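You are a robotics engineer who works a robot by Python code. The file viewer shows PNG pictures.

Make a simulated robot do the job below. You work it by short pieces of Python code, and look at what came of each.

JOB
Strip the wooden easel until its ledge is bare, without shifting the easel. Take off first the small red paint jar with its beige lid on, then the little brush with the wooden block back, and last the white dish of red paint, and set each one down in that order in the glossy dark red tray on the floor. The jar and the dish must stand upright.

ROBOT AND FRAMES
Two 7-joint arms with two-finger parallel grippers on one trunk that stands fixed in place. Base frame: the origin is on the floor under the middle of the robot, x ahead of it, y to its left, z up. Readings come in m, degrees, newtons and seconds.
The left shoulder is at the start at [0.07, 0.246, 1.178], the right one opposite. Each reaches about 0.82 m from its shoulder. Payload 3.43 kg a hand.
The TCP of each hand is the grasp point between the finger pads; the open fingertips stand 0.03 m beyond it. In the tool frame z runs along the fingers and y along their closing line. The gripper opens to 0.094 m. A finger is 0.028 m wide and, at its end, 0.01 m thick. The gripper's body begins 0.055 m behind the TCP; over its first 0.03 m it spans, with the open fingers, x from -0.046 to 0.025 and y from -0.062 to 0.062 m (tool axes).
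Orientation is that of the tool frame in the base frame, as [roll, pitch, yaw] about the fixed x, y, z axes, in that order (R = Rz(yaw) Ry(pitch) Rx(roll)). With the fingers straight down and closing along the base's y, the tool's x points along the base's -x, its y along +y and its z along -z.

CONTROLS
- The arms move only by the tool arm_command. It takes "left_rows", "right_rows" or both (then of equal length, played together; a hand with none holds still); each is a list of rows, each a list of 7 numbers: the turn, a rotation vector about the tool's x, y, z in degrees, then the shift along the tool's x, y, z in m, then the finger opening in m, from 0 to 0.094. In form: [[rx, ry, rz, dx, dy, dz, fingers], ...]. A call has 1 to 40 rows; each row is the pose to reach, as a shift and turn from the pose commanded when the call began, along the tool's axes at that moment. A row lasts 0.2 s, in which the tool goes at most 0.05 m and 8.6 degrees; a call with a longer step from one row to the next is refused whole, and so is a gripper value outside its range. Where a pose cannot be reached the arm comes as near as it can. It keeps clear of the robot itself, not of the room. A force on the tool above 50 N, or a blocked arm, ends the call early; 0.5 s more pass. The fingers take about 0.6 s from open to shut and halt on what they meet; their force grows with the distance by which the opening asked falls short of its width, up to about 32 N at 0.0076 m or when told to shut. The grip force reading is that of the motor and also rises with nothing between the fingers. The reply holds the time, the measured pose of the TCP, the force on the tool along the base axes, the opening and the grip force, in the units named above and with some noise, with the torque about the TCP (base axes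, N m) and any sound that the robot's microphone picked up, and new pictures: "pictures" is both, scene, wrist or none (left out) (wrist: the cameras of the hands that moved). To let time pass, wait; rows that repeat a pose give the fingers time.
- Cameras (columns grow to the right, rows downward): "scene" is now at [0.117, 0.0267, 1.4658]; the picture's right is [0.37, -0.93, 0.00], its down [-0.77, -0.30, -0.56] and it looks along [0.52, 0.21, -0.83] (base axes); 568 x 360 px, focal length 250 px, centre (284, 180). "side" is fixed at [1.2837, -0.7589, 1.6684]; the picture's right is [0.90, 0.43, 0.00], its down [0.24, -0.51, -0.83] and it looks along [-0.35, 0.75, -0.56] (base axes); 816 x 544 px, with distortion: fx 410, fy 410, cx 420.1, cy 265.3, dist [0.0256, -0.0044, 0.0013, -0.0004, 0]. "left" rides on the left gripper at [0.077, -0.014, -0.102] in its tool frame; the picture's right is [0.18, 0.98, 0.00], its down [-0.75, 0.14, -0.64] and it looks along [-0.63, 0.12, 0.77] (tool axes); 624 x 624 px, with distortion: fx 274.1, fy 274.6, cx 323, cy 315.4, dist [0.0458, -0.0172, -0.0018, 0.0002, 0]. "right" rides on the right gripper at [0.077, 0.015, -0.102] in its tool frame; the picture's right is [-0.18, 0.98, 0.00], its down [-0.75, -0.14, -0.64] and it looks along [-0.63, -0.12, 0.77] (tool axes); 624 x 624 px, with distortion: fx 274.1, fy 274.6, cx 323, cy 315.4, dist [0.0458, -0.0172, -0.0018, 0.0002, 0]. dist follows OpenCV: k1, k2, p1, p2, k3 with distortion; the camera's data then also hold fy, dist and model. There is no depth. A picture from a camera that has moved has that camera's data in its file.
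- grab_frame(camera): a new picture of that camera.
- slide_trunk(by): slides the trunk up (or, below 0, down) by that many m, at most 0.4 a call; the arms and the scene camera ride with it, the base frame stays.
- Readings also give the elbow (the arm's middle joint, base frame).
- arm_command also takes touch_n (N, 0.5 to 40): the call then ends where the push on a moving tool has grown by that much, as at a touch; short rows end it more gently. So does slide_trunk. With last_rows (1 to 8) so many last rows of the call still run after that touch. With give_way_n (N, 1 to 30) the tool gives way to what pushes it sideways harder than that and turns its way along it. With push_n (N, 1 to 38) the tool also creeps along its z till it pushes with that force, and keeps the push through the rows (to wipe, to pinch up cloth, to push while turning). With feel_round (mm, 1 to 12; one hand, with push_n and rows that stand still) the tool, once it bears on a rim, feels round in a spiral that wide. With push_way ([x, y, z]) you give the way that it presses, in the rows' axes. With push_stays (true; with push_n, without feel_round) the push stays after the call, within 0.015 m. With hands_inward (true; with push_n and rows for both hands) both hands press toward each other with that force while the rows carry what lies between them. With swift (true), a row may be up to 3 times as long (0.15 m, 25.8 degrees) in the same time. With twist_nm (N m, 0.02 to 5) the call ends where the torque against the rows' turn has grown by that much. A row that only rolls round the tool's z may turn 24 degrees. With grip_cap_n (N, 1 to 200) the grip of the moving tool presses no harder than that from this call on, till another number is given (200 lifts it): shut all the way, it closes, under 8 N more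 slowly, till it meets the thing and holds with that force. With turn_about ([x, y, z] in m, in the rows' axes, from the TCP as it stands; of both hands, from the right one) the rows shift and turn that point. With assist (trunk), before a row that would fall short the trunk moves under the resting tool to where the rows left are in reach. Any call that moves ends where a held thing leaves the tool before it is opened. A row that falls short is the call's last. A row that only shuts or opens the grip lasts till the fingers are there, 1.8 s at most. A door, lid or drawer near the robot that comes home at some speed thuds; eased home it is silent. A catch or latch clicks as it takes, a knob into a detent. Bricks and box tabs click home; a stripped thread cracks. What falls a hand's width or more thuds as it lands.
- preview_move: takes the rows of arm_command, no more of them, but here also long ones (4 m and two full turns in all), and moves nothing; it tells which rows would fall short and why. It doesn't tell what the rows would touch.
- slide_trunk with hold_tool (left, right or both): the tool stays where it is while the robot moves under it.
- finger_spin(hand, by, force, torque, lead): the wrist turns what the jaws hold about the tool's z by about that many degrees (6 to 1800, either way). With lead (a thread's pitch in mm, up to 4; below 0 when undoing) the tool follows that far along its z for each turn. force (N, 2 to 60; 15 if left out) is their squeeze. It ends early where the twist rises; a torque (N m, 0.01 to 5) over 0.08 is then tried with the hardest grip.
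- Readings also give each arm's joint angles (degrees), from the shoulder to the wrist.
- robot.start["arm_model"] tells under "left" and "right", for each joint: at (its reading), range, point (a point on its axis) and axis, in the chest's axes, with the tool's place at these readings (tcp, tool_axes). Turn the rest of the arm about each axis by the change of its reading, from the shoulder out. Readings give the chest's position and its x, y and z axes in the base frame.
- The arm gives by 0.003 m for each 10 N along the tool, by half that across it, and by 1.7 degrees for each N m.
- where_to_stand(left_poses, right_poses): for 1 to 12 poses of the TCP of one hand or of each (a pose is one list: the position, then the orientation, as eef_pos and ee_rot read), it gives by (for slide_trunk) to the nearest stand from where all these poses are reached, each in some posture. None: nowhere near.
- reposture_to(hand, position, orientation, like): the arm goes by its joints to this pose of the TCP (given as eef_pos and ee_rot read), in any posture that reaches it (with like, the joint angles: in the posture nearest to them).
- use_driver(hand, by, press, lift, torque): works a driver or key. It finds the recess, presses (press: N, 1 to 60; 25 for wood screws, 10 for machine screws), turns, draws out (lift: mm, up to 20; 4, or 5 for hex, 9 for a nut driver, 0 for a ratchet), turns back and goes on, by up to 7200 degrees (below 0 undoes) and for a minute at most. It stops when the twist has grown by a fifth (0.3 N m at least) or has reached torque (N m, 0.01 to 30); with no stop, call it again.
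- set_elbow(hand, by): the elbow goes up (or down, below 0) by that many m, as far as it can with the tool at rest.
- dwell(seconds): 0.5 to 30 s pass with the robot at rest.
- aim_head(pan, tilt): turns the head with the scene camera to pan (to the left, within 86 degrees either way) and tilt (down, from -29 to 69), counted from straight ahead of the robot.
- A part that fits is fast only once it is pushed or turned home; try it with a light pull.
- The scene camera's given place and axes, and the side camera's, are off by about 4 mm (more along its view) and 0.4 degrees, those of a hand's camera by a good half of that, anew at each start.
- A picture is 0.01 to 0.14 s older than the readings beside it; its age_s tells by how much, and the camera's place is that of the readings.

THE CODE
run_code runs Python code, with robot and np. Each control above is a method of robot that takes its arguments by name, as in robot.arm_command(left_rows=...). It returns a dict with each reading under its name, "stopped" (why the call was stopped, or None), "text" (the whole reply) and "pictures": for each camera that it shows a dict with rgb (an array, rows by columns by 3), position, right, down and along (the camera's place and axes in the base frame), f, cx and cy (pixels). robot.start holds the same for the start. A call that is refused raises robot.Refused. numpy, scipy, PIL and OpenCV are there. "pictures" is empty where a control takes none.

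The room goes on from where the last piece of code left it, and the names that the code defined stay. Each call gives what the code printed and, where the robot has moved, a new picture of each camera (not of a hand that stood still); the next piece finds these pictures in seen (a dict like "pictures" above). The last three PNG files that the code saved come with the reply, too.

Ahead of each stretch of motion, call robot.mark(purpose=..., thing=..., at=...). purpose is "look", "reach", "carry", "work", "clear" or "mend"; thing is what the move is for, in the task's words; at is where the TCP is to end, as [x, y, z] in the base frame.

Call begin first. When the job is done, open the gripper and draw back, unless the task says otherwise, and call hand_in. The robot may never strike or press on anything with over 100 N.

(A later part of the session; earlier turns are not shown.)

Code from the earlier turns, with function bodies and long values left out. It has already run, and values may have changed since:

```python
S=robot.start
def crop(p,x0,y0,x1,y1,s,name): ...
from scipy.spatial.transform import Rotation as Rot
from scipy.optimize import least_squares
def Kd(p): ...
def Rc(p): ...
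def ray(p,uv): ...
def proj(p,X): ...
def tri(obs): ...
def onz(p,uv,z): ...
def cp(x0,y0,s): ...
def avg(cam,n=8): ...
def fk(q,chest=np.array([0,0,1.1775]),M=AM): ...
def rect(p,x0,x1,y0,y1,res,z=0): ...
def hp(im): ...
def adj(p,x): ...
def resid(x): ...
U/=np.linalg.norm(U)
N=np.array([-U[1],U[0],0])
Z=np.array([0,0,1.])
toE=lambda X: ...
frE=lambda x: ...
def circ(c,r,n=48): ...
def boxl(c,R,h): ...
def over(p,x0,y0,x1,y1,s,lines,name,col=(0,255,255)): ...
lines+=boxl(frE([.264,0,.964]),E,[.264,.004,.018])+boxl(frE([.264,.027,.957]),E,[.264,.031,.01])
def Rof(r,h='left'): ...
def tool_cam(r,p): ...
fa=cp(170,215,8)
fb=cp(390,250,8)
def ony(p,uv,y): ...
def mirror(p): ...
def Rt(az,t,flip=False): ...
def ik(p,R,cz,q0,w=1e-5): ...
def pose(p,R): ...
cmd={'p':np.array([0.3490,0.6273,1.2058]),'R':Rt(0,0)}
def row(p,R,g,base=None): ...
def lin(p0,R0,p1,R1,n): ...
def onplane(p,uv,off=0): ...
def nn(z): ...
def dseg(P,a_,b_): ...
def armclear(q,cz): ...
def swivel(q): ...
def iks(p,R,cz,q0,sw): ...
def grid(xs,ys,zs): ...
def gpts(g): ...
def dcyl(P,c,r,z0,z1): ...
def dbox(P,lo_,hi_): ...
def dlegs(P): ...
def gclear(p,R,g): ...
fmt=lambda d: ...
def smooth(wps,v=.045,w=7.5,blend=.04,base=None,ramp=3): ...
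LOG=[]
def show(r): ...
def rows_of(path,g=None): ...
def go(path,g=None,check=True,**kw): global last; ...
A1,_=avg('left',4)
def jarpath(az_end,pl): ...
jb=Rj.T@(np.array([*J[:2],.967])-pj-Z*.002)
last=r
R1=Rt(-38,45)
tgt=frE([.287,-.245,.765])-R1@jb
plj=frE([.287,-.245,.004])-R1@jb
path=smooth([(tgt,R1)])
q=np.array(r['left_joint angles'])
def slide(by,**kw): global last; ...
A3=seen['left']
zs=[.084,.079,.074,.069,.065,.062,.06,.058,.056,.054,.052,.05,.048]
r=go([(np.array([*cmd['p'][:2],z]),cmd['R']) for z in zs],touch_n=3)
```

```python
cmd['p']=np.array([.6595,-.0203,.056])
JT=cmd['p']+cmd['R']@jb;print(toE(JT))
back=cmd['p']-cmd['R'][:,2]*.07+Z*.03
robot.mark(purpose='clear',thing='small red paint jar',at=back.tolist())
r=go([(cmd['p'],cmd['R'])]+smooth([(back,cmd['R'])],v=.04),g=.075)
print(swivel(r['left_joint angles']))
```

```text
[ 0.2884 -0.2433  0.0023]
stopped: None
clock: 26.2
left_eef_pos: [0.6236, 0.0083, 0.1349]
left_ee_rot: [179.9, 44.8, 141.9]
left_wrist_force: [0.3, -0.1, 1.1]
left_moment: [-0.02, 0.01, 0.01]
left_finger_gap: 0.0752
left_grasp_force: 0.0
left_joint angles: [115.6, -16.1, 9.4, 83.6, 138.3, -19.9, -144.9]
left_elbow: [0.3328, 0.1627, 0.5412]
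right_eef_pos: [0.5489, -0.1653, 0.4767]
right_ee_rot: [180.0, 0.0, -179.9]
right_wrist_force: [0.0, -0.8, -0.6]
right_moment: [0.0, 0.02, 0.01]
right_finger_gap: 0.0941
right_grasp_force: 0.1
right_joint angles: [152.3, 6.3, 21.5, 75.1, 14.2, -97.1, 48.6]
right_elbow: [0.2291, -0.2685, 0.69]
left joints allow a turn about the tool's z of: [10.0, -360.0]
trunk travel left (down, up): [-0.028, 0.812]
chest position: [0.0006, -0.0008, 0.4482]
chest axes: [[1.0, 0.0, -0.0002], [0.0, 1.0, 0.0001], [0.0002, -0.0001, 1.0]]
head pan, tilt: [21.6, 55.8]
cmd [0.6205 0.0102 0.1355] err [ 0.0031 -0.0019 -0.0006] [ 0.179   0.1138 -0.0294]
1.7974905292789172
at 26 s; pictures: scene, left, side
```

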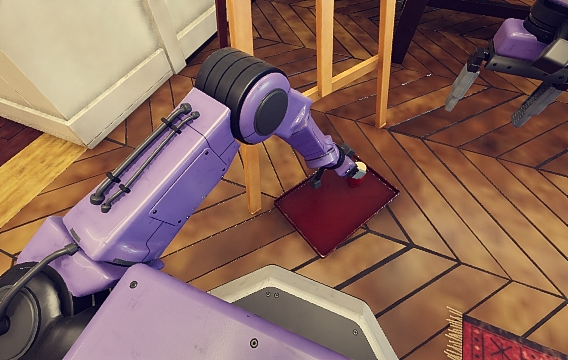

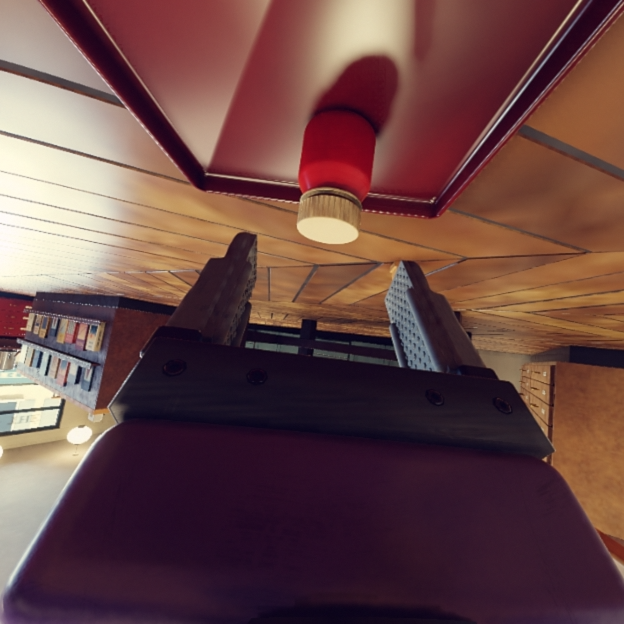

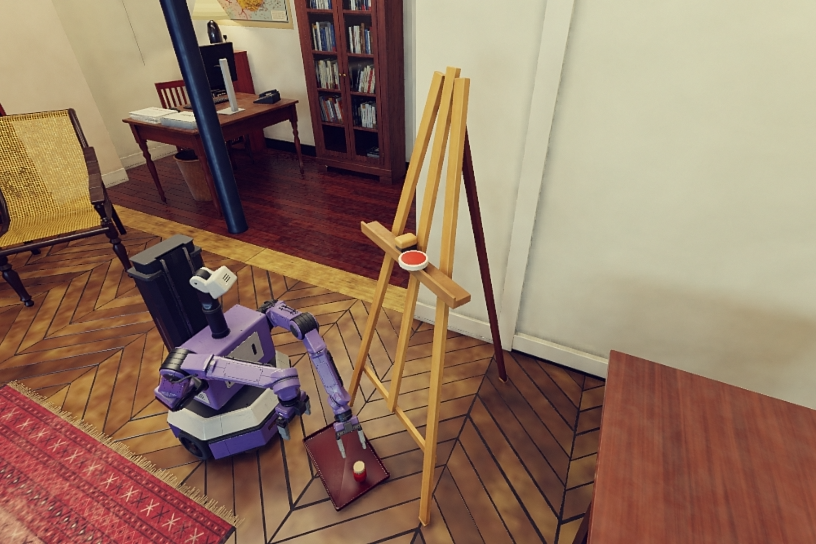

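```python
A4=seen['left']
Rb=Rt(54,56);corner=frE([.2352,.040,.992]);pb=corner-Rb@np.array([.014,0,.03]);wr=pb-Rb[:,2]*.19
print(pb,toE(pb),wr,np.linalg.norm(wr[:2]-[.069,.246]),fmt(gclear(pb,Rb,.058)))
q=np.array(last['left_joint angles']);cz=1.13
print([round(float(armclear(q,c_)),3) for c_ in np.linspace(.45,cz,9)])
for e_,az,t,sw in [([.2,-.14,1.07],25,52,65),([.2,-.13,1.08],35,54,65),([.2,-.15,1.06],10,52,65)]:
    R1=Rt(az,t);tgt=frE(e_);q1,e=iks(tgt,R1,cz,np.array([100,10,50,80,60,70,-90.]),sw);print(e_,az,q1.round(),e)
    for s in np.linspace(0,1,9):
        qq=q+(q1-q)*s;p,R,pp=fk(qq,Z*cz);print(round(s,2),toE(p),fmt(gclear(p,R,.075)),pp[5],round(armclear(qq,cz),3))
```

```text
[0.7549 0.2301 1.0204] [0.2334 0.0231 1.0204] [0.6623 0.1026 1.1266] 0.6104240728126064 jar=0.074 ledge=0.025 legs=0.017 brush=0.006 dish=0.006 zmin=0.991
[0.066, 0.075, 0.102, 0.122, 0.134, 0.146, 0.161, 0.156, 0.147]
[0.2, -0.14, 1.07] 25 [ 115.   20.   69.   89.   31.   97. -113.] 6.465645757775291e-10
0.0 [ 0.2293 -0.2352  0.8172] jar=0.200 ledge=0.163 legs=0.199 brush=0.179 dish=0.188 zmin=0.786 [0.5168 0.091  0.9518] 0.147
0.12 [ 0.2112 -0.2515  0.8059] jar=0.213 ledge=0.180 legs=0.216 brush=0.197 dish=0.206 zmin=0.771 [0.5108 0.0738 0.959 ] 0.164
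0.25 [ 0.1991 -0.2601  0.8091] jar=0.218 ledge=0.189 legs=0.228 brush=0.207 dish=0.214 zmin=0.774 [0.5069 0.0571 0.9738] 0.179
0.38 [ 0.1947 -0.2595  0.8254] jar=0.217 ledge=0.193 legs=0.236 brush=0.209 dish=0.215 zmin=0.792 [0.505  0.0425 0.9957] 0.192
0.5 [ 0.1971 -0.2497  0.8542] jar=0.214 ledge=0.188 legs=0.232 brush=0.202 dish=0.203 zmin=0.818 [0.5049 0.0314 1.0243] 0.193
0.62 [ 0.2037 -0.2312  0.8948] jar=0.205 ledge=0.175 legs=0.220 brush=0.185 dish=0.187 zmin=0.856 [0.5061 0.0249 1.0587] 0.187
0.75 [ 0.2097 -0.2056  0.9462] jar=0.191 ledge=0.145 legs=0.204 brush=0.155 dish=0.150 zmin=0.907 [0.5078 0.0241 1.098 ] 0.182
0.88 [ 0.21   -0.1745  1.0059] jar=0.164 ledge=0.115 legs=0.187 brush=0.122 dish=0.127 zmin=0.969 [0.509  0.0297 1.1412] 0.182
1.0 [ 0.2  -0.14  1.07] jar=0.132 ledge=0.112 legs=0.165 brush=0.108 dish=0.128 zmin=1.040 [0.5088 0.0422 1.187 ] 0.192
[0.2, -0.13, 1.08] 35 [ 113.   16.   70.   83.   26.  108. -114.] 8.741314386852293e-10
0.0 [ 0.2293 -0.2352  0.8172] jar=0.200 ledge=0.163 legs=0.199 brush=0.179 dish=0.188 zmin=0.786 [0.5168 0.091  0.9518] 0.147
0.12 [ 0.2138 -0.2522  0.806 ] jar=0.214 ledge=0.181 legs=0.218 brush=0.198 dish=0.205 zmin=0.772 [0.5124 0.0695 0.96  ] 0.167
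0.25 [ 0.2044 -0.2594  0.81  ] jar=0.220 ledge=0.191 legs=0.230 brush=0.207 dish=0.212 zmin=0.777 [0.51   0.0494 0.9757] 0.185
0.38 [ 0.2026 -0.2559  0.8282] jar=0.219 ledge=0.195 legs=0.233 brush=0.209 dish=0.209 zmin=0.792 [0.5097 0.0321 0.9985] 0.197
0.5 [ 0.2071 -0.2427  0.8596] jar=0.216 ledge=0.185 legs=0.225 brush=0.197 dish=0.194 zmin=0.820 [0.5112 0.0189 1.0278] 0.194
0.62 [ 0.2142 -0.2213  0.9035] jar=0.204 ledge=0.164 legs=0.210 brush=0.177 dish=0.172 zmin=0.862 [0.514  0.0108 1.0628] 0.187
0.75 [ 0.2185 -0.1938  0.9577] jar=0.184 ledge=0.132 legs=0.194 brush=0.141 dish=0.135 zmin=0.916 [0.5176 0.0089 1.1025] 0.182
0.88 [ 0.2149 -0.1625  1.0184] jar=0.157 ledge=0.108 legs=0.181 brush=0.112 dish=0.122 zmin=0.981 [0.5211 0.0138 1.1459] 0.184
1.0 [ 0.2  -0.13  1.08] jar=0.125 ledge=0.114 legs=0.161 brush=0.112 dish=0.121 zmin=1.051 [0.5236 0.026  1.1917] 0.195
[0.2, -0.15, 1.06] 10 [ 116.   27.   67.   97.   35.   81. -113.] 4.312994338100432e-14
0.0 [ 0.2293 -0.2352  0.8172] jar=0.200 ledge=0.163 legs=0.199 brush=0.179 dish=0.188 zmin=0.786 [0.5168 0.091  0.9518] 0.147
0.12 [ 0.2083 -0.2493  0.8065] jar=0.209 ledge=0.176 legs=0.212 brush=0.195 dish=0.206 zmin=0.771 [0.5093 0.0804 0.958 ] 0.159
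0.25 [ 0.1935 -0.2585  0.8092] jar=0.213 ledge=0.184 legs=0.224 brush=0.204 dish=0.215 zmin=0.773 [0.5038 0.0693 0.9715] 0.17
0.38 [ 0.1864 -0.2604  0.8241] jar=0.212 ledge=0.187 legs=0.232 brush=0.206 dish=0.217 zmin=0.788 [0.5002 0.0592 0.9921] 0.18
0.5 [ 0.1867 -0.2541  0.8503] jar=0.206 ledge=0.186 legs=0.236 brush=0.202 dish=0.209 zmin=0.817 [0.4983 0.0517 1.0194] 0.188
0.62 [ 0.1925 -0.2391  0.8877] jar=0.201 ledge=0.175 legs=0.229 brush=0.187 dish=0.193 zmin=0.853 [0.4975 0.0482 1.0526] 0.182
0.75 [ 0.2    -0.2161  0.9359] jar=0.187 ledge=0.155 legs=0.213 brush=0.166 dish=0.165 zmin=0.900 [0.4969 0.0497 1.0907] 0.176
0.88 [ 0.2043 -0.1859  0.9941] jar=0.167 ledge=0.125 legs=0.194 brush=0.133 dish=0.131 zmin=0.959 [0.4955 0.0572 1.1326] 0.175
1.0 [ 0.2  -0.15  1.06] jar=0.139 ledge=0.111 legs=0.172 brush=0.106 dish=0.128 zmin=1.030 [0.4921 0.0709 1.177 ] 0.183
at 26 s; pictures: none, as the robot has not moved
```

```python
robot.mark(purpose='reach',thing='little brush with the wooden block back',at=pb.tolist())
r=slide(1.135-.4485)
q=np.array(last['left_joint angles']);cz=last['chest position'][2]
R1=Rt(0,50);tgt=frE([.21,-.19,1.0]);q1,e=iks(tgt,R1,cz,np.array([100,10,50,80,60,70,-90.]),70);print(q1.round(),e)
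L=[fk(q+(q1-q)*s,Z*cz) for s in np.linspace(0,1,15)]
cl=min(min(v for k,v in gclear(l[0],l[1],.075).items()) for l in L);print(cl,min(l[0][2] for l in L));assert cl>.11
ps=pose(tgt,R1)
r=robot.reposture_to(hand='left',position=ps[:3],orientation=ps[3:],like=q1.tolist());show(r);LOG.append(r);last=r
cmd.update(p=tgt.copy(),R=R1.copy());print(tgt)
```

```text
stopped: None
clock: 35.7
left_eef_pos: [0.6233, 0.0077, 0.8205]
left_ee_rot: [179.9, 44.8, 141.8]
left_wrist_force: [0.3, 0.6, 1.1]
left_moment: [-0.01, 0.0, 0.01]
left_finger_gap: 0.0752
left_grasp_force: 0.1
left_joint angles: [115.5, -16.2, 9.4, 83.5, 138.1, -19.9, -144.8]
left_elbow: [0.3308, 0.1596, 1.2264]
right_eef_pos: [0.5473, -0.1644, 1.1623]
right_ee_rot: [180.0, 0.0, -179.9]
right_wrist_force: [-0.7, 0.5, -0.1]
right_moment: [-0.03, 0.02, 0.02]
right_finger_gap: 0.0941
right_grasp_force: 0.0
right_joint angles: [152.3, 6.3, 21.4, 75.1, 14.3, -97.2, 48.5]
right_elbow: [0.2316, -0.2666, 1.3767]
trunk travel left (down, up): [-0.714, 0.126]
chest position: [0.0006, -0.0005, 1.1343]
chest axes: [[1.0, 0.0, -0.0003], [0.0, 1.0, 0.0], [0.0003, 0.0, 1.0]]
head pan, tilt: [21.6, 55.8]
cmd [0.6205 0.0102 0.822 ]
[ 107.   26.   69.   98.   30.   75. -113.] 5.651858338386001e-13
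0.129 0.7943878258751493
stopped: None
clock: 38.5
left_eef_pos: [0.6276, 0.0565, 1.0012]
left_ee_rot: [179.9, 49.9, -180.0]
left_wrist_force: [-0.2, -0.6, -0.7]
left_moment: [0.01, 0.03, -0.02]
left_finger_gap: 0.0752
left_grasp_force: 0.1
left_joint angles: [105.9, 26.1, 70.2, 98.3, 29.4, 75.7, -114.1]
left_elbow: [0.3372, 0.3484, 1.1995]
right_eef_pos: [0.5477, -0.1656, 1.1635]
right_ee_rot: [180.0, 0.0, -179.9]
right_wrist_force: [0.2, 0.2, 0.6]
right_moment: [-0.04, 0.0, 0.0]
right_finger_gap: 0.0941
right_grasp_force: 0.1
right_joint angles: [152.4, 6.3, 21.4, 75.0, 14.4, -97.2, 48.5]
right_elbow: [0.229, -0.2683, 1.3808]
trunk travel left (down, up): [-0.714, 0.126]
chest position: [0.0005, -0.0007, 1.1345]
chest axes: [[1.0, 0.0, -0.0002], [0.0, 1.0, 0.0002], [0.0002, -0.0002, 1.0]]
head pan, tilt: [21.6, 55.8]
[0.6282 0.0572 1.    ]
at 38 s; pictures: scene, right, left, side
```

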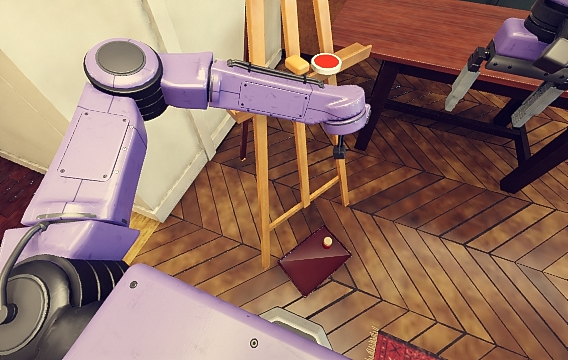

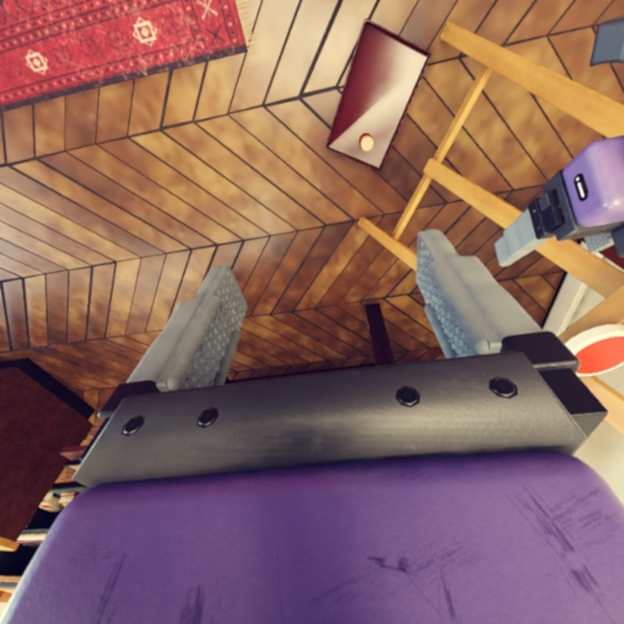

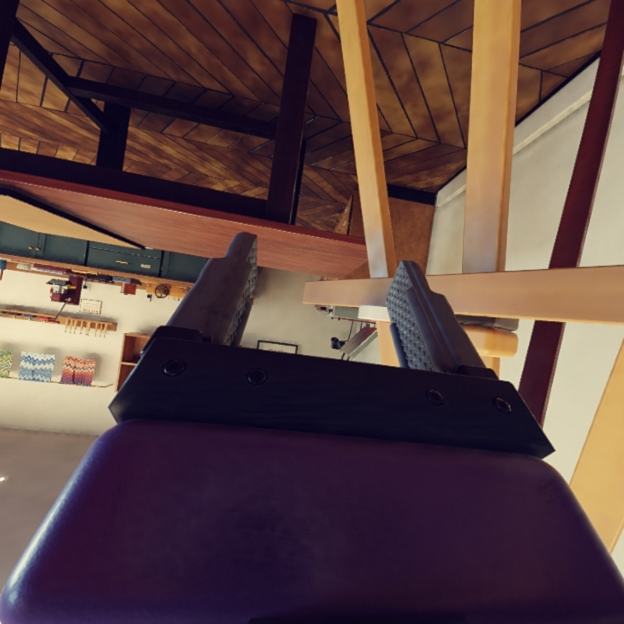

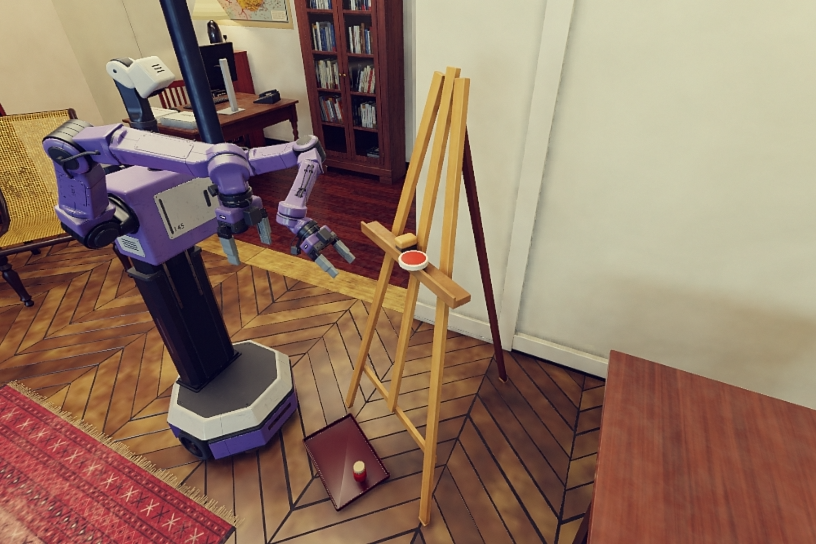

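```python
A5=seen['left']
preb=pb-Rb[:,2]*.07+Z*.005
path=smooth([(preb-Rb[:,2]*.045-Z*.025-U*.005,Rt(38,54)),(preb,Rb)])
for p,R in path: print(toE(p),fmt(gclear(p,R,.06)))
t=robot.preview_move(left_rows=rows_of(path+[(pb,Rb),(pb+Z*.045,Rb),(pb+Z*.05-N*.06-U*.02,Rt(45,56)),(frE([.2,-.17,1.04]),Rt(10,56)),(frE([.19,-.25,.78]),Rt(-10,56))]))['text'];print(t)
assert 'every' in t and min(min(gclear(p,R,.06).values()) for p,R in path)>.025
robot.mark(purpose='reach',thing='little brush with the wooden block back',at=pb.tolist())
r=go(path,g=.06)
```

```text
[ 0.2105 -0.183   1.0038] jar=0.165 ledge=0.129 legs=0.198 brush=0.136 dish=0.128 zmin=0.974
[ 0.2115 -0.169   1.0115] jar=0.157 ledge=0.116 legs=0.186 brush=0.122 dish=0.119 zmin=0.982
[ 0.213 -0.148  1.023] jar=0.147 ledge=0.098 legs=0.169 brush=0.101 dish=0.109 zmin=0.993
[ 0.2145 -0.127   1.0345] jar=0.135 ledge=0.085 legs=0.152 brush=0.082 dish=0.100 zmin=1.005
[ 0.216  -0.1059  1.046 ] jar=0.121 ledge=0.075 legs=0.136 brush=0.067 dish=0.083 zmin=1.017
[ 0.2177 -0.0856  1.056 ] jar=0.110 ledge=0.066 legs=0.119 brush=0.058 dish=0.070 zmin=1.027
[ 0.2202 -0.0668  1.0627] jar=0.102 ledge=0.061 legs=0.104 brush=0.050 dish=0.057 zmin=1.034
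[ 0.2235 -0.0503  1.0646] jar=0.097 ledge=0.057 legs=0.091 brush=0.041 dish=0.046 zmin=1.036
[ 0.2261 -0.0399  1.0645] jar=0.095 ledge=0.055 legs=0.083 brush=0.035 dish=0.041 zmin=1.036
[ 0.2273 -0.0347  1.0645] jar=0.093 ledge=0.054 legs=0.080 brush=0.032 dish=0.040 zmin=1.035
every row is in reach
stopped: None
clock: 40.9
left_eef_pos: [0.721, 0.1844, 1.0653]
left_ee_rot: [-179.9, 55.8, -125.9]
left_wrist_force: [-0.3, 0.1, 0.3]
left_moment: [-0.02, 0.0, 0.0]
left_finger_gap: 0.0601
left_grasp_force: 0.1
left_joint angles: [107.3, 4.4, 60.6, 49.6, 32.3, 105.5, -114.9]
left_elbow: [0.3552, 0.2448, 1.2068]
right_eef_pos: [0.5479, -0.1658, 1.1632]
right_ee_rot: [180.0, 0.0, -179.9]
right_wrist_force: [1.1, -0.2, 0.3]
right_moment: [0.0, 0.01, -0.02]
right_finger_gap: 0.0941
right_grasp_force: 0.1
right_joint angles: [152.3, 6.2, 21.4, 75.0, 14.4, -97.3, 48.6]
right_elbow: [0.2289, -0.2658, 1.3785]
left joints allow a turn about the tool's z of: [60.0, -320.0]
trunk travel left (down, up): [-0.714, 0.126]
chest position: [0.0004, -0.0005, 1.1343]
chest axes: [[1.0, 0.0, -0.0001], [0.0, 1.0, 0.0], [0.0001, 0.0, 1.0]]
head pan, tilt: [21.6, 55.8]
cmd [0.7208 0.1831 1.0645] err [0.0002 0.0013 0.0008] [-0.1948  0.072   0.0172]
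at 41 s; pictures: scene, left, side
```

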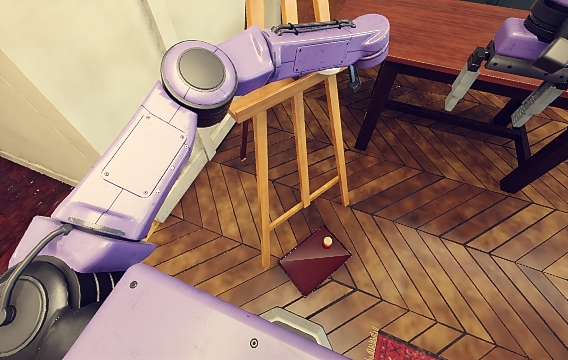

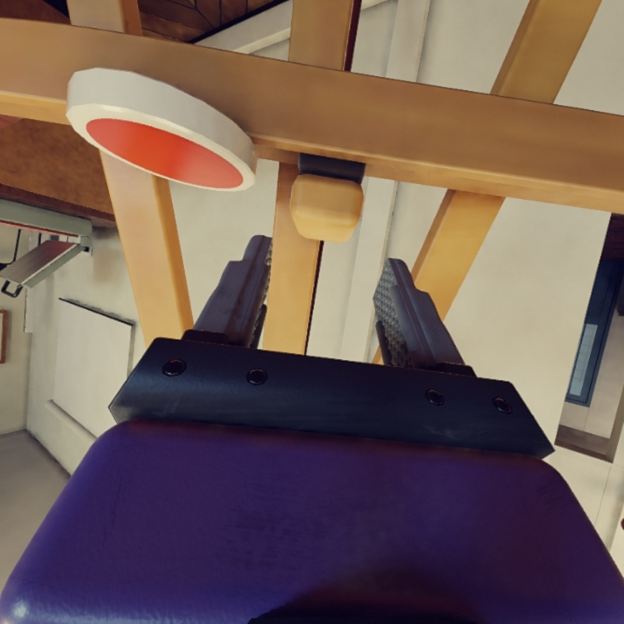

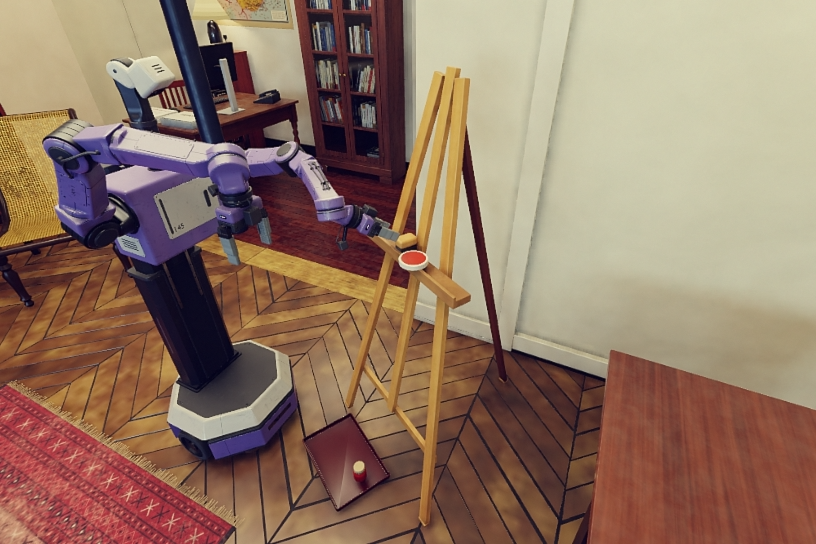

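```python
A6,_=avg('left',4);r6=last
offs=[];rots=[]
for r_ in [S]+LOG:
    if 'left' in r_['pictures']:
        t_=tool_cam(r_,r_['pictures']['left']);offs.append(t_['position']);rots.append(Rc(t_))
print(np.mean(offs,0),np.std(offs,0));RM=Rot.from_matrix(rots).mean().as_matrix();print(RM)
TM=np.array([0.077,-0.0144,-0.102])
TC=dict(A6);TC['position']=TM;TC['right'],TC['down'],TC['along']=RM.T
ga=cp(225,220,12);gb=cp(375,250,12)
obs=[(1,-.047,fa(548,130)),(-1,-.047,fa(553,505)),(1,.047,fb(222,104)),(-1,.047,fb(79,415)),(1,.04,gb(366,130)),(-1,.04,gb(160,610)),(1,-.04,ga(335,165)),(-1,-.04,ga(318,725))]
def f(x):
    c_=adj(TC,x[:6]);r=list(x[:3]/.0015)+list(x[3:6]/np.radians(.2))+[(x[7]-.03)/.0005]
    for sx,y,uv in obs: r+=list((proj(c_,[sx*x[6],y,x[7]])[0]-uv)/.4)
    return r
s=least_squares(f,np.r_[np.zeros(6),.014,.03],x_scale=.001);print(s.x[:3],np.degrees(s.x[3:6]),s.x[6:],np.round(s.fun[7:]*.4,1))
XC=s.x[:6].copy()
def toolpose(p):
    R=Rc(p)@RM.T;return p['position']-R@TM,R
def cal(p,X=None):
    X=XC if X is None else X
    t,R=toolpose(p);return adj(p,np.r_[R@X[:3],R@X[3:]])
def fingers(p,R,g):
    L=[]
    for s_ in(-1,1):
        L+=boxl(p+R@[0,s_*(g/2+.005),.018],R,[.014,.005,.012])+boxl(p+R@[0,s_*(g/2+.008),-.024],R,[.014,.008,.03])
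    return L
print(toolpose(A6)[0])
over(cal(A6),50,40,420,330,3,lines,'a.png');over(cal(A6),200,110,420,330,5,fingers(pb,Rb,.06),'b.png');over(cal(A1),150,10,460,310,3,lines,'c.png')
```

```text
[ 0.0777 -0.0138 -0.1025] [0.0004 0.0008 0.0009]
[[ 0.1831 -0.7536 -0.6313]
 [ 0.9831  0.1403  0.1177]
 [-0.0001 -0.6422  0.7666]]
[-0.001  -0.0016  0.0008] [-0.0092  0.0062  0.0115] [0.0135 0.0299] [-0.2  0.2  0.  -0.2  0.2 -0.4 -0.3  0.7 -0.  -0.2 -0.   0.1 -0.1  0.4
  0.5 -0.5]
[0.7206 0.1843 1.0646]
at 41 s; pictures: a.png, b.png, c.png
```

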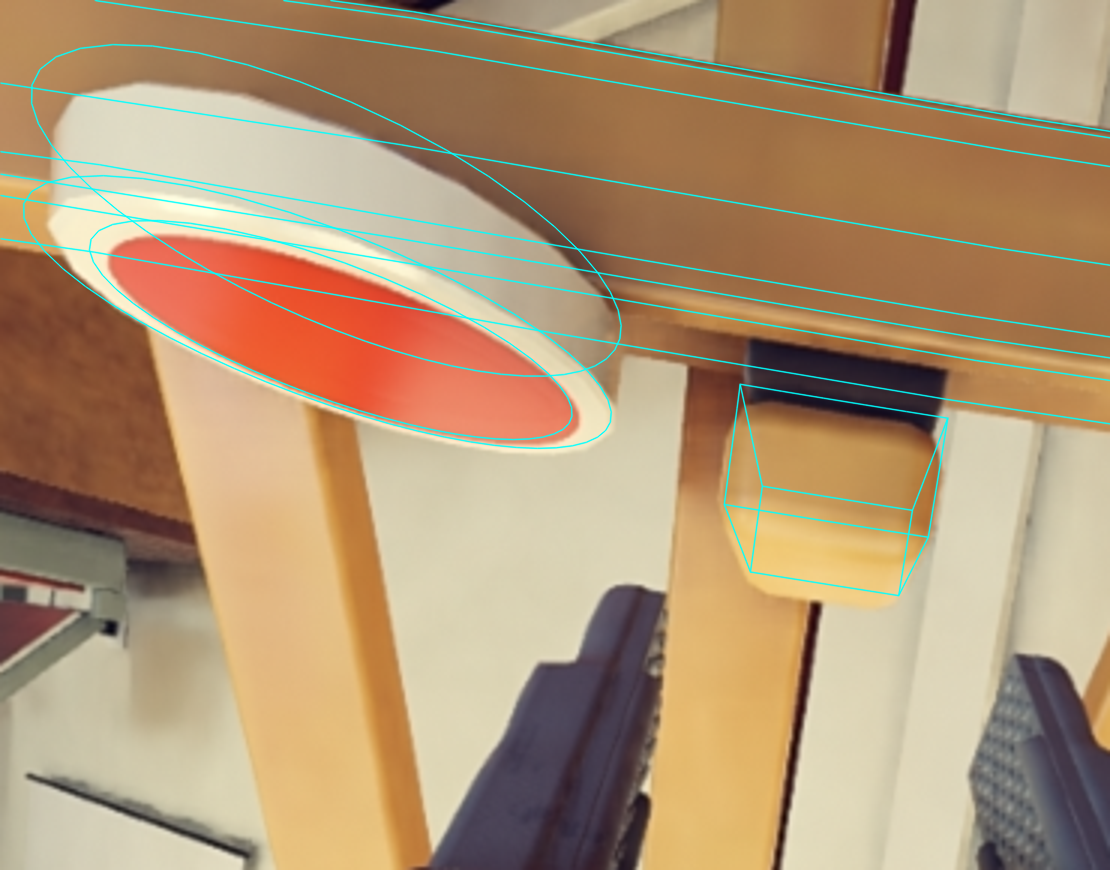

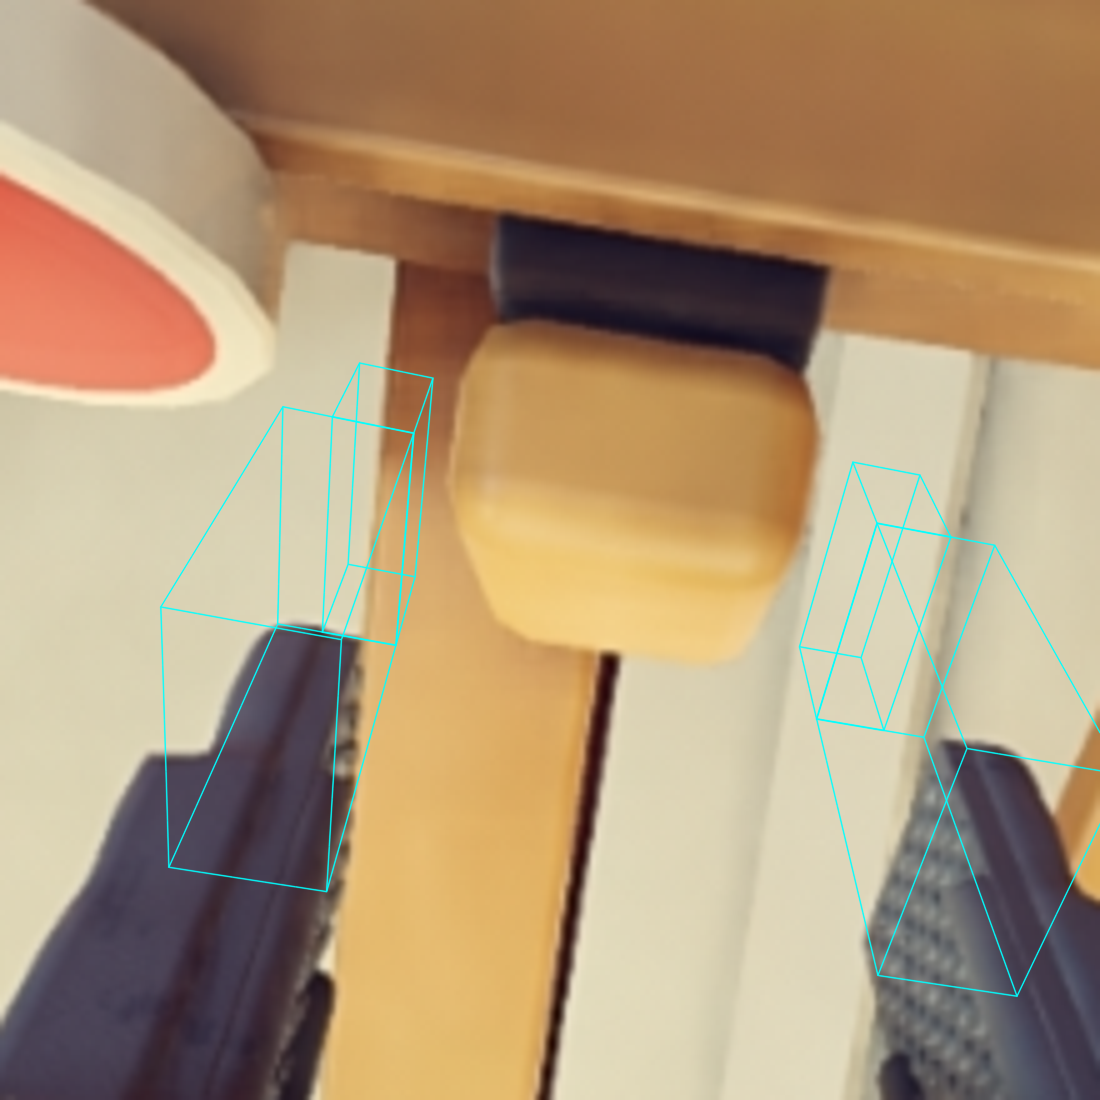

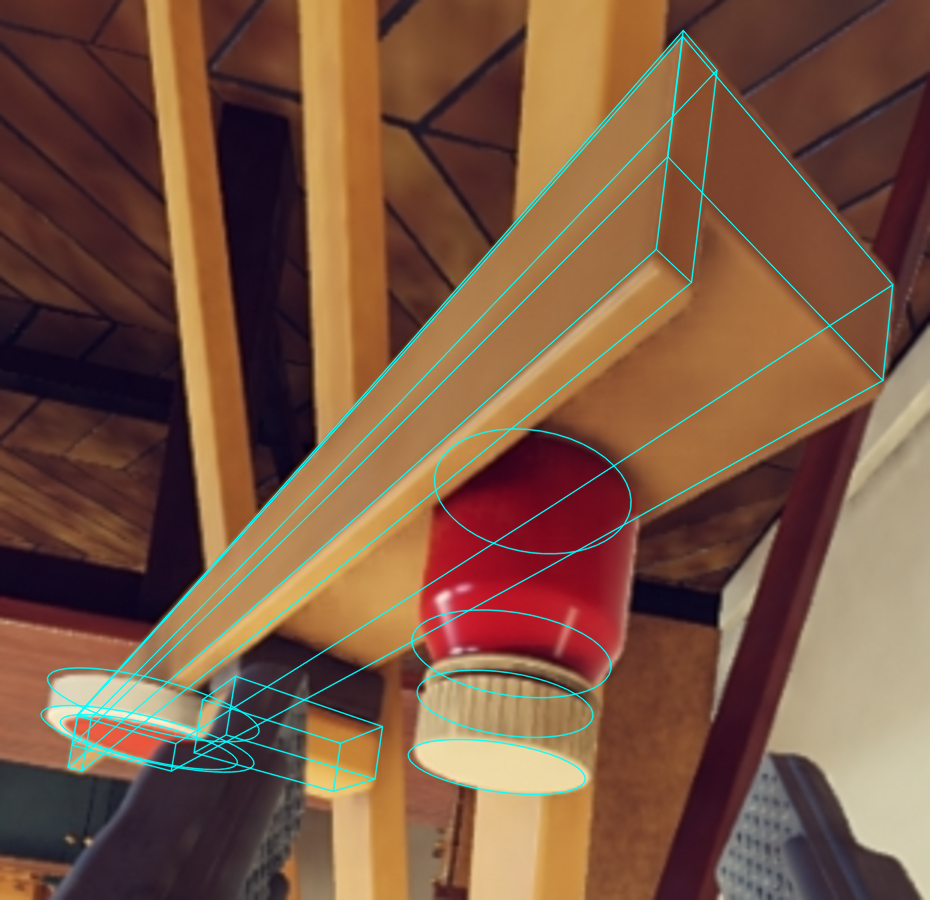

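```python
pb=pb+Z*.001
robot.mark(purpose='reach',thing='little brush with the wooden block back',at=pb.tolist())
r=go(smooth([(pb,Rb)],v=.016),g=.06)
crop(r['pictures']['side'],345,190,485,320,7,'b.png')
```

```text
stopped: None
clock: 42.7
left_eef_pos: [0.7538, 0.2299, 1.0226]
left_ee_rot: [-180.0, 55.9, -126.0]
left_wrist_force: [0.2, -0.2, 0.4]
left_moment: [0.03, 0.01, -0.01]
left_finger_gap: 0.0601
left_grasp_force: 0.0
left_joint angles: [99.5, 4.4, 61.3, 38.5, 32.5, 95.2, -114.7]
left_elbow: [0.358, 0.2423, 1.1672]
right_eef_pos: [0.548, -0.1659, 1.1632]
right_ee_rot: [180.0, 0.0, -179.9]
right_wrist_force: [-0.2, 0.6, 0.5]
right_moment: [0.02, 0.02, 0.0]
right_finger_gap: 0.0941
right_grasp_force: 0.1
right_joint angles: [152.3, 6.2, 21.4, 75.0, 14.4, -97.3, 48.6]
right_elbow: [0.2289, -0.2658, 1.3785]
left joints allow a turn about the tool's z of: [60.0, -310.0]
trunk travel left (down, up): [-0.714, 0.126]
chest position: [0.0006, -0.0004, 1.1343]
chest axes: [[1.0, 0.0, -0.0002], [0.0, 1.0, -0.0001], [0.0002, 0.0001, 1.0]]
head pan, tilt: [21.6, 55.8]
cmd [0.7549 0.2301 1.0214] err [-0.0011 -0.0002  0.0012] [-0.0809  0.0588  0.    ]
Traceback (most recent call last):
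  File "code33", line 5, in <module>
    crop(r['pictures']['side'],345,190,485,320,7,'b.png')
         ~~~~~~~~~~~~~^^^^^^^^
KeyError: 'side'
at 43 s; pictures: scene, left, side
```

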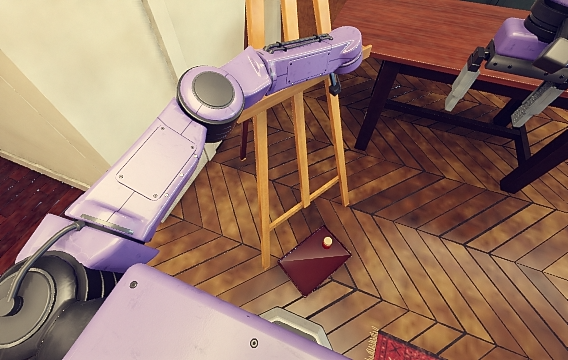

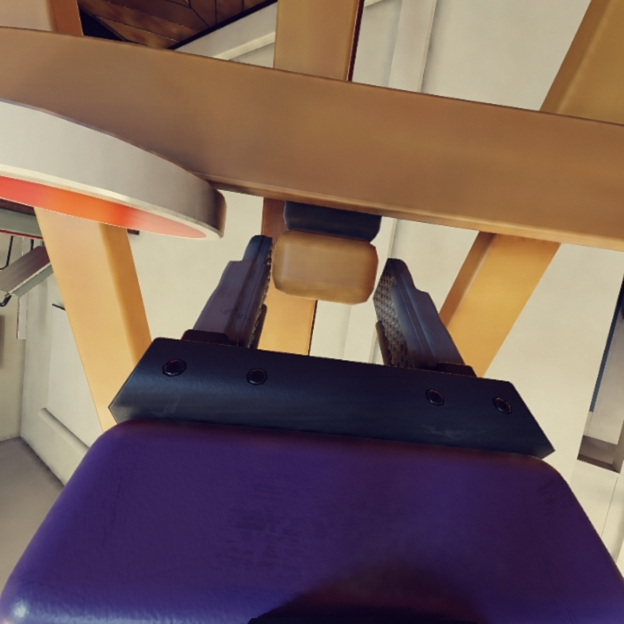

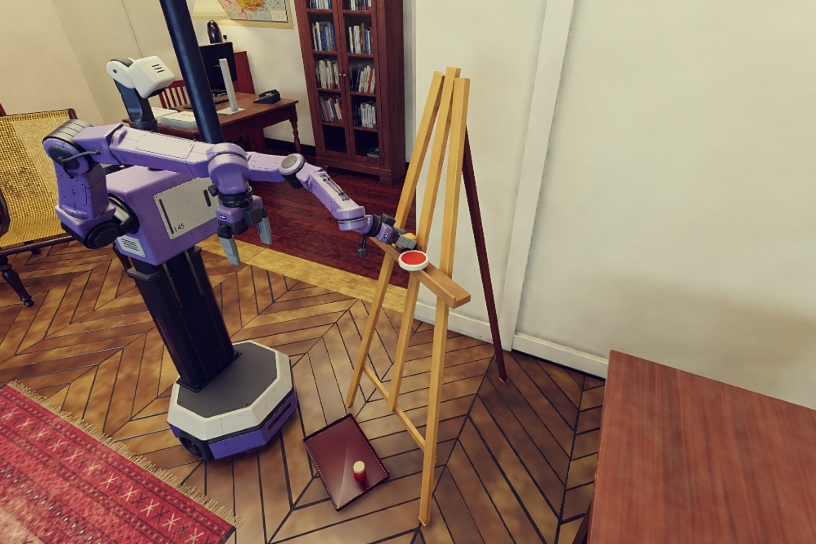

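```python
A7,_=avg('left',4);r7=last
robot.mark(purpose='reach',thing='little brush with the wooden block back',at=pb.tolist())
r=go([(pb,Rb)],g=0,grip_cap_n=14)
crop(robot.grab_frame(camera='side')['pictures']['side'],345,190,485,320,7,'b.png')
```

```text
stopped: None
clock: 44.2
left_eef_pos: [0.7536, 0.2285, 1.0223]
left_ee_rot: [-179.4, 55.8, -124.7]
left_wrist_force: [3.2, -3.4, 0.9]
left_mean force: [3.32, -1.99, 1.0]
left_moment: [-0.1, -0.03, 0.41]
left_finger_gap: 0.0496
left_grasp_force: 12.7
left_joint angles: [99.2, 3.6, 61.4, 36.9, 32.8, 95.5, -114.8]
left_elbow: [0.3595, 0.2377, 1.1673]
right_eef_pos: [0.549, -0.1654, 1.1633]
right_ee_rot: [180.0, 0.0, -179.9]
right_wrist_force: [0.7, 0.5, 0.0]
right_mean force: [-0.05, -0.18, -0.08]
right_moment: [0.04, -0.01, 0.03]
right_finger_gap: 0.0941
right_grasp_force: 0.0
right_joint angles: [152.3, 6.2, 21.4, 74.9, 14.4, -97.3, 48.6]
right_elbow: [0.2289, -0.2658, 1.3785]
left joints allow a turn about the tool's z of: [60.0, -310.0]
trunk travel left (down, up): [-0.714, 0.126]
chest position: [0.001, -0.0008, 1.1353]
chest axes: [[1.0, 0.0, -0.0005], [0.0, 1.0, 0.0007], [0.0005, -0.0007, 1.0]]
head pan, tilt: [21.6, 55.8]
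cmd [0.7549 0.2301 1.0214] err [-0.0013 -0.0016  0.0009] [-0.3577 -0.1587  0.8032]
at 44 s; pictures: scene, left, side, b.png
```

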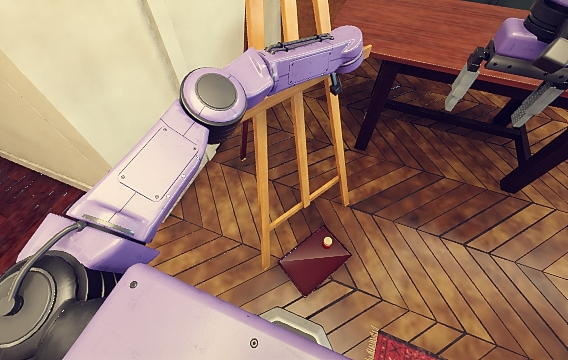

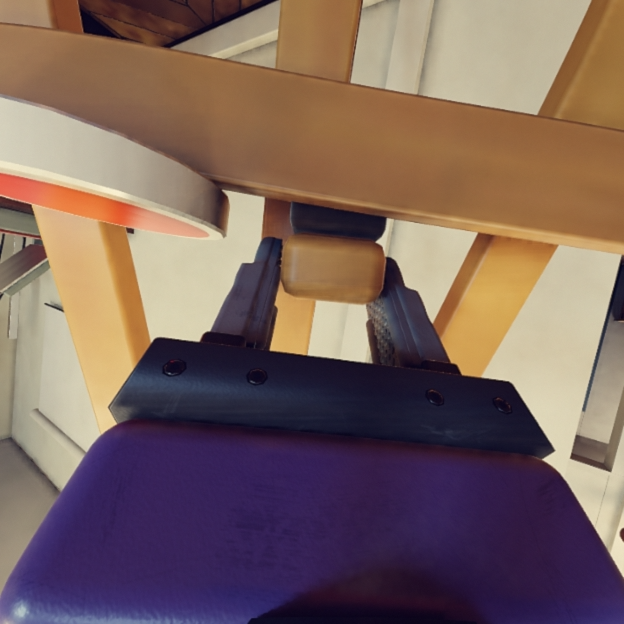

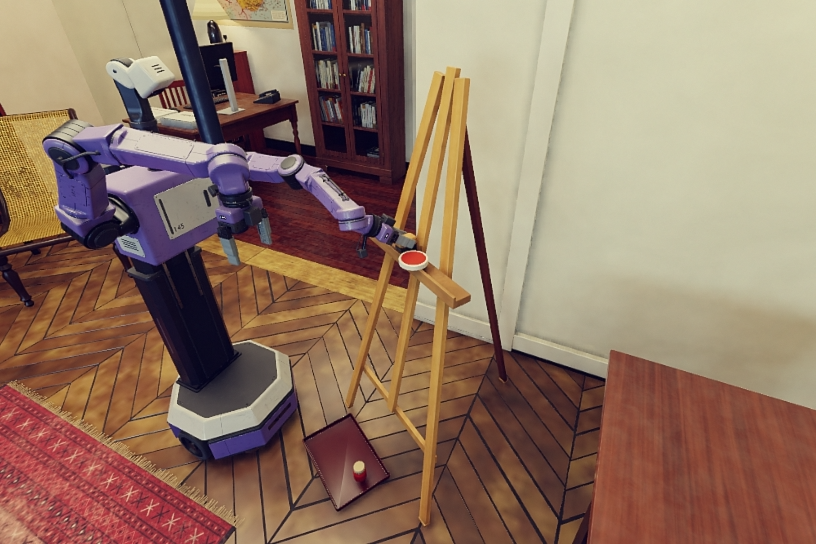

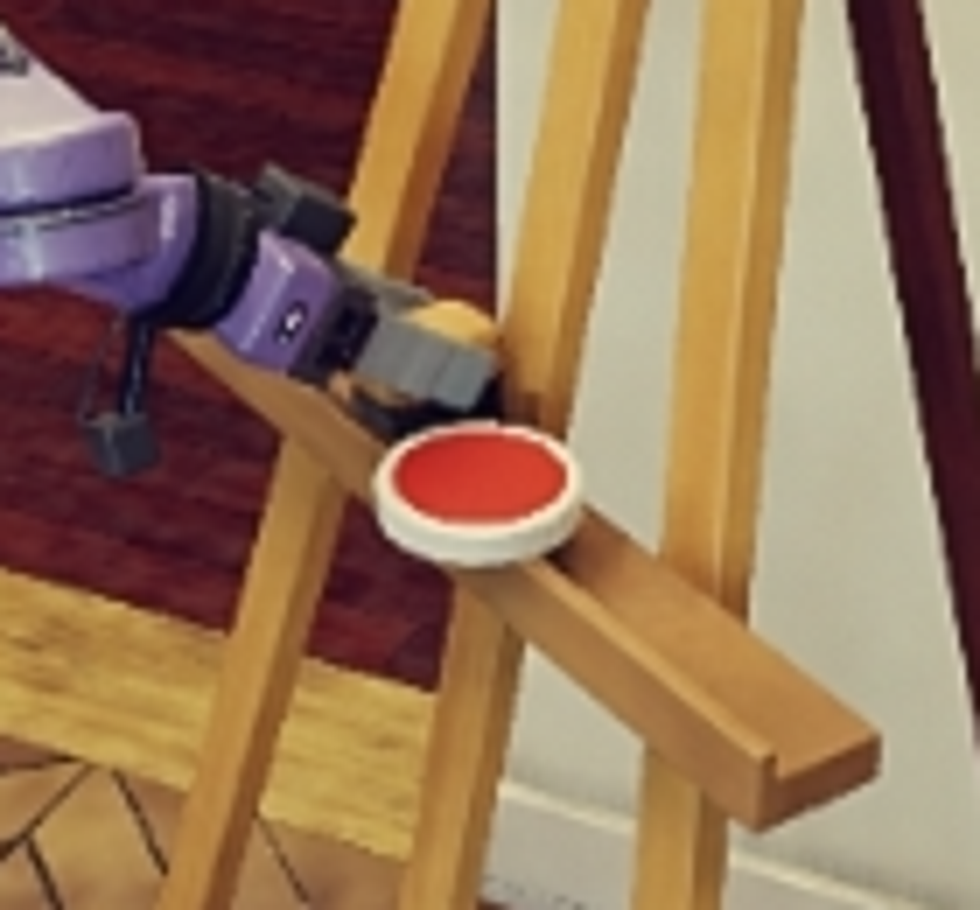

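```python
A8,_=avg('left',4);r8=last
crop(A7,235,185,435,335,6,'a.png');crop(A8,235,185,435,335,6,'b.png');crop(A6,275,140,385,255,9,'c.png')
print(toolpose(A7),toolpose(A8))
piv=frE([.2352,.028,1.007])
def yawed(d,sh=np.zeros(3)):
    Q=Rot.from_euler('z',d,degrees=True).as_matrix();return piv+Q@(pb-piv)+sh,Q@Rb
for d in [3,4,5,6,7,8]:
    p,R=yawed(d,U*.0005);wr=p-R[:,2]*.19
    print(d,np.linalg.norm(wr-[.0705,.2455,1.135]).round(4),robot.preview_move(left_rows=rows_of([(p,R),(p+Z*.02,R)]))['text'])
```

```text
(array([0.7537, 0.231 , 1.0221]), array([[-0.3299, -0.8088,  0.4869],
       [-0.4537,  0.5881,  0.6695],
       [-0.8278, -0.0001, -0.561 ]])) (array([0.7539, 0.2297, 1.0226]), array([[-0.3192, -0.8178,  0.4789],
       [-0.4633,  0.5755,  0.6739],
       [-0.8267, -0.0067, -0.5626]]))
3 0.6173 every row is in reach
4 0.62 every row is in reach
5 0.6227 every row is in reach
6 0.6254 every row is in reach
7 0.6281 every row is in reach
8 0.6309 left hand would fall short: row 2 (row 2: the arm is stretched; short by 0.015 m and 1.0 degrees; no clear posture reaches the last pose from here; it does with the tool turned by [-8.0, -15.0, -25.0] degrees about the base axes; with assist the robot looks for a place from which the rows are in reach)
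at 44 s; pictures: scene, side, a.png, b.png, c.png
```

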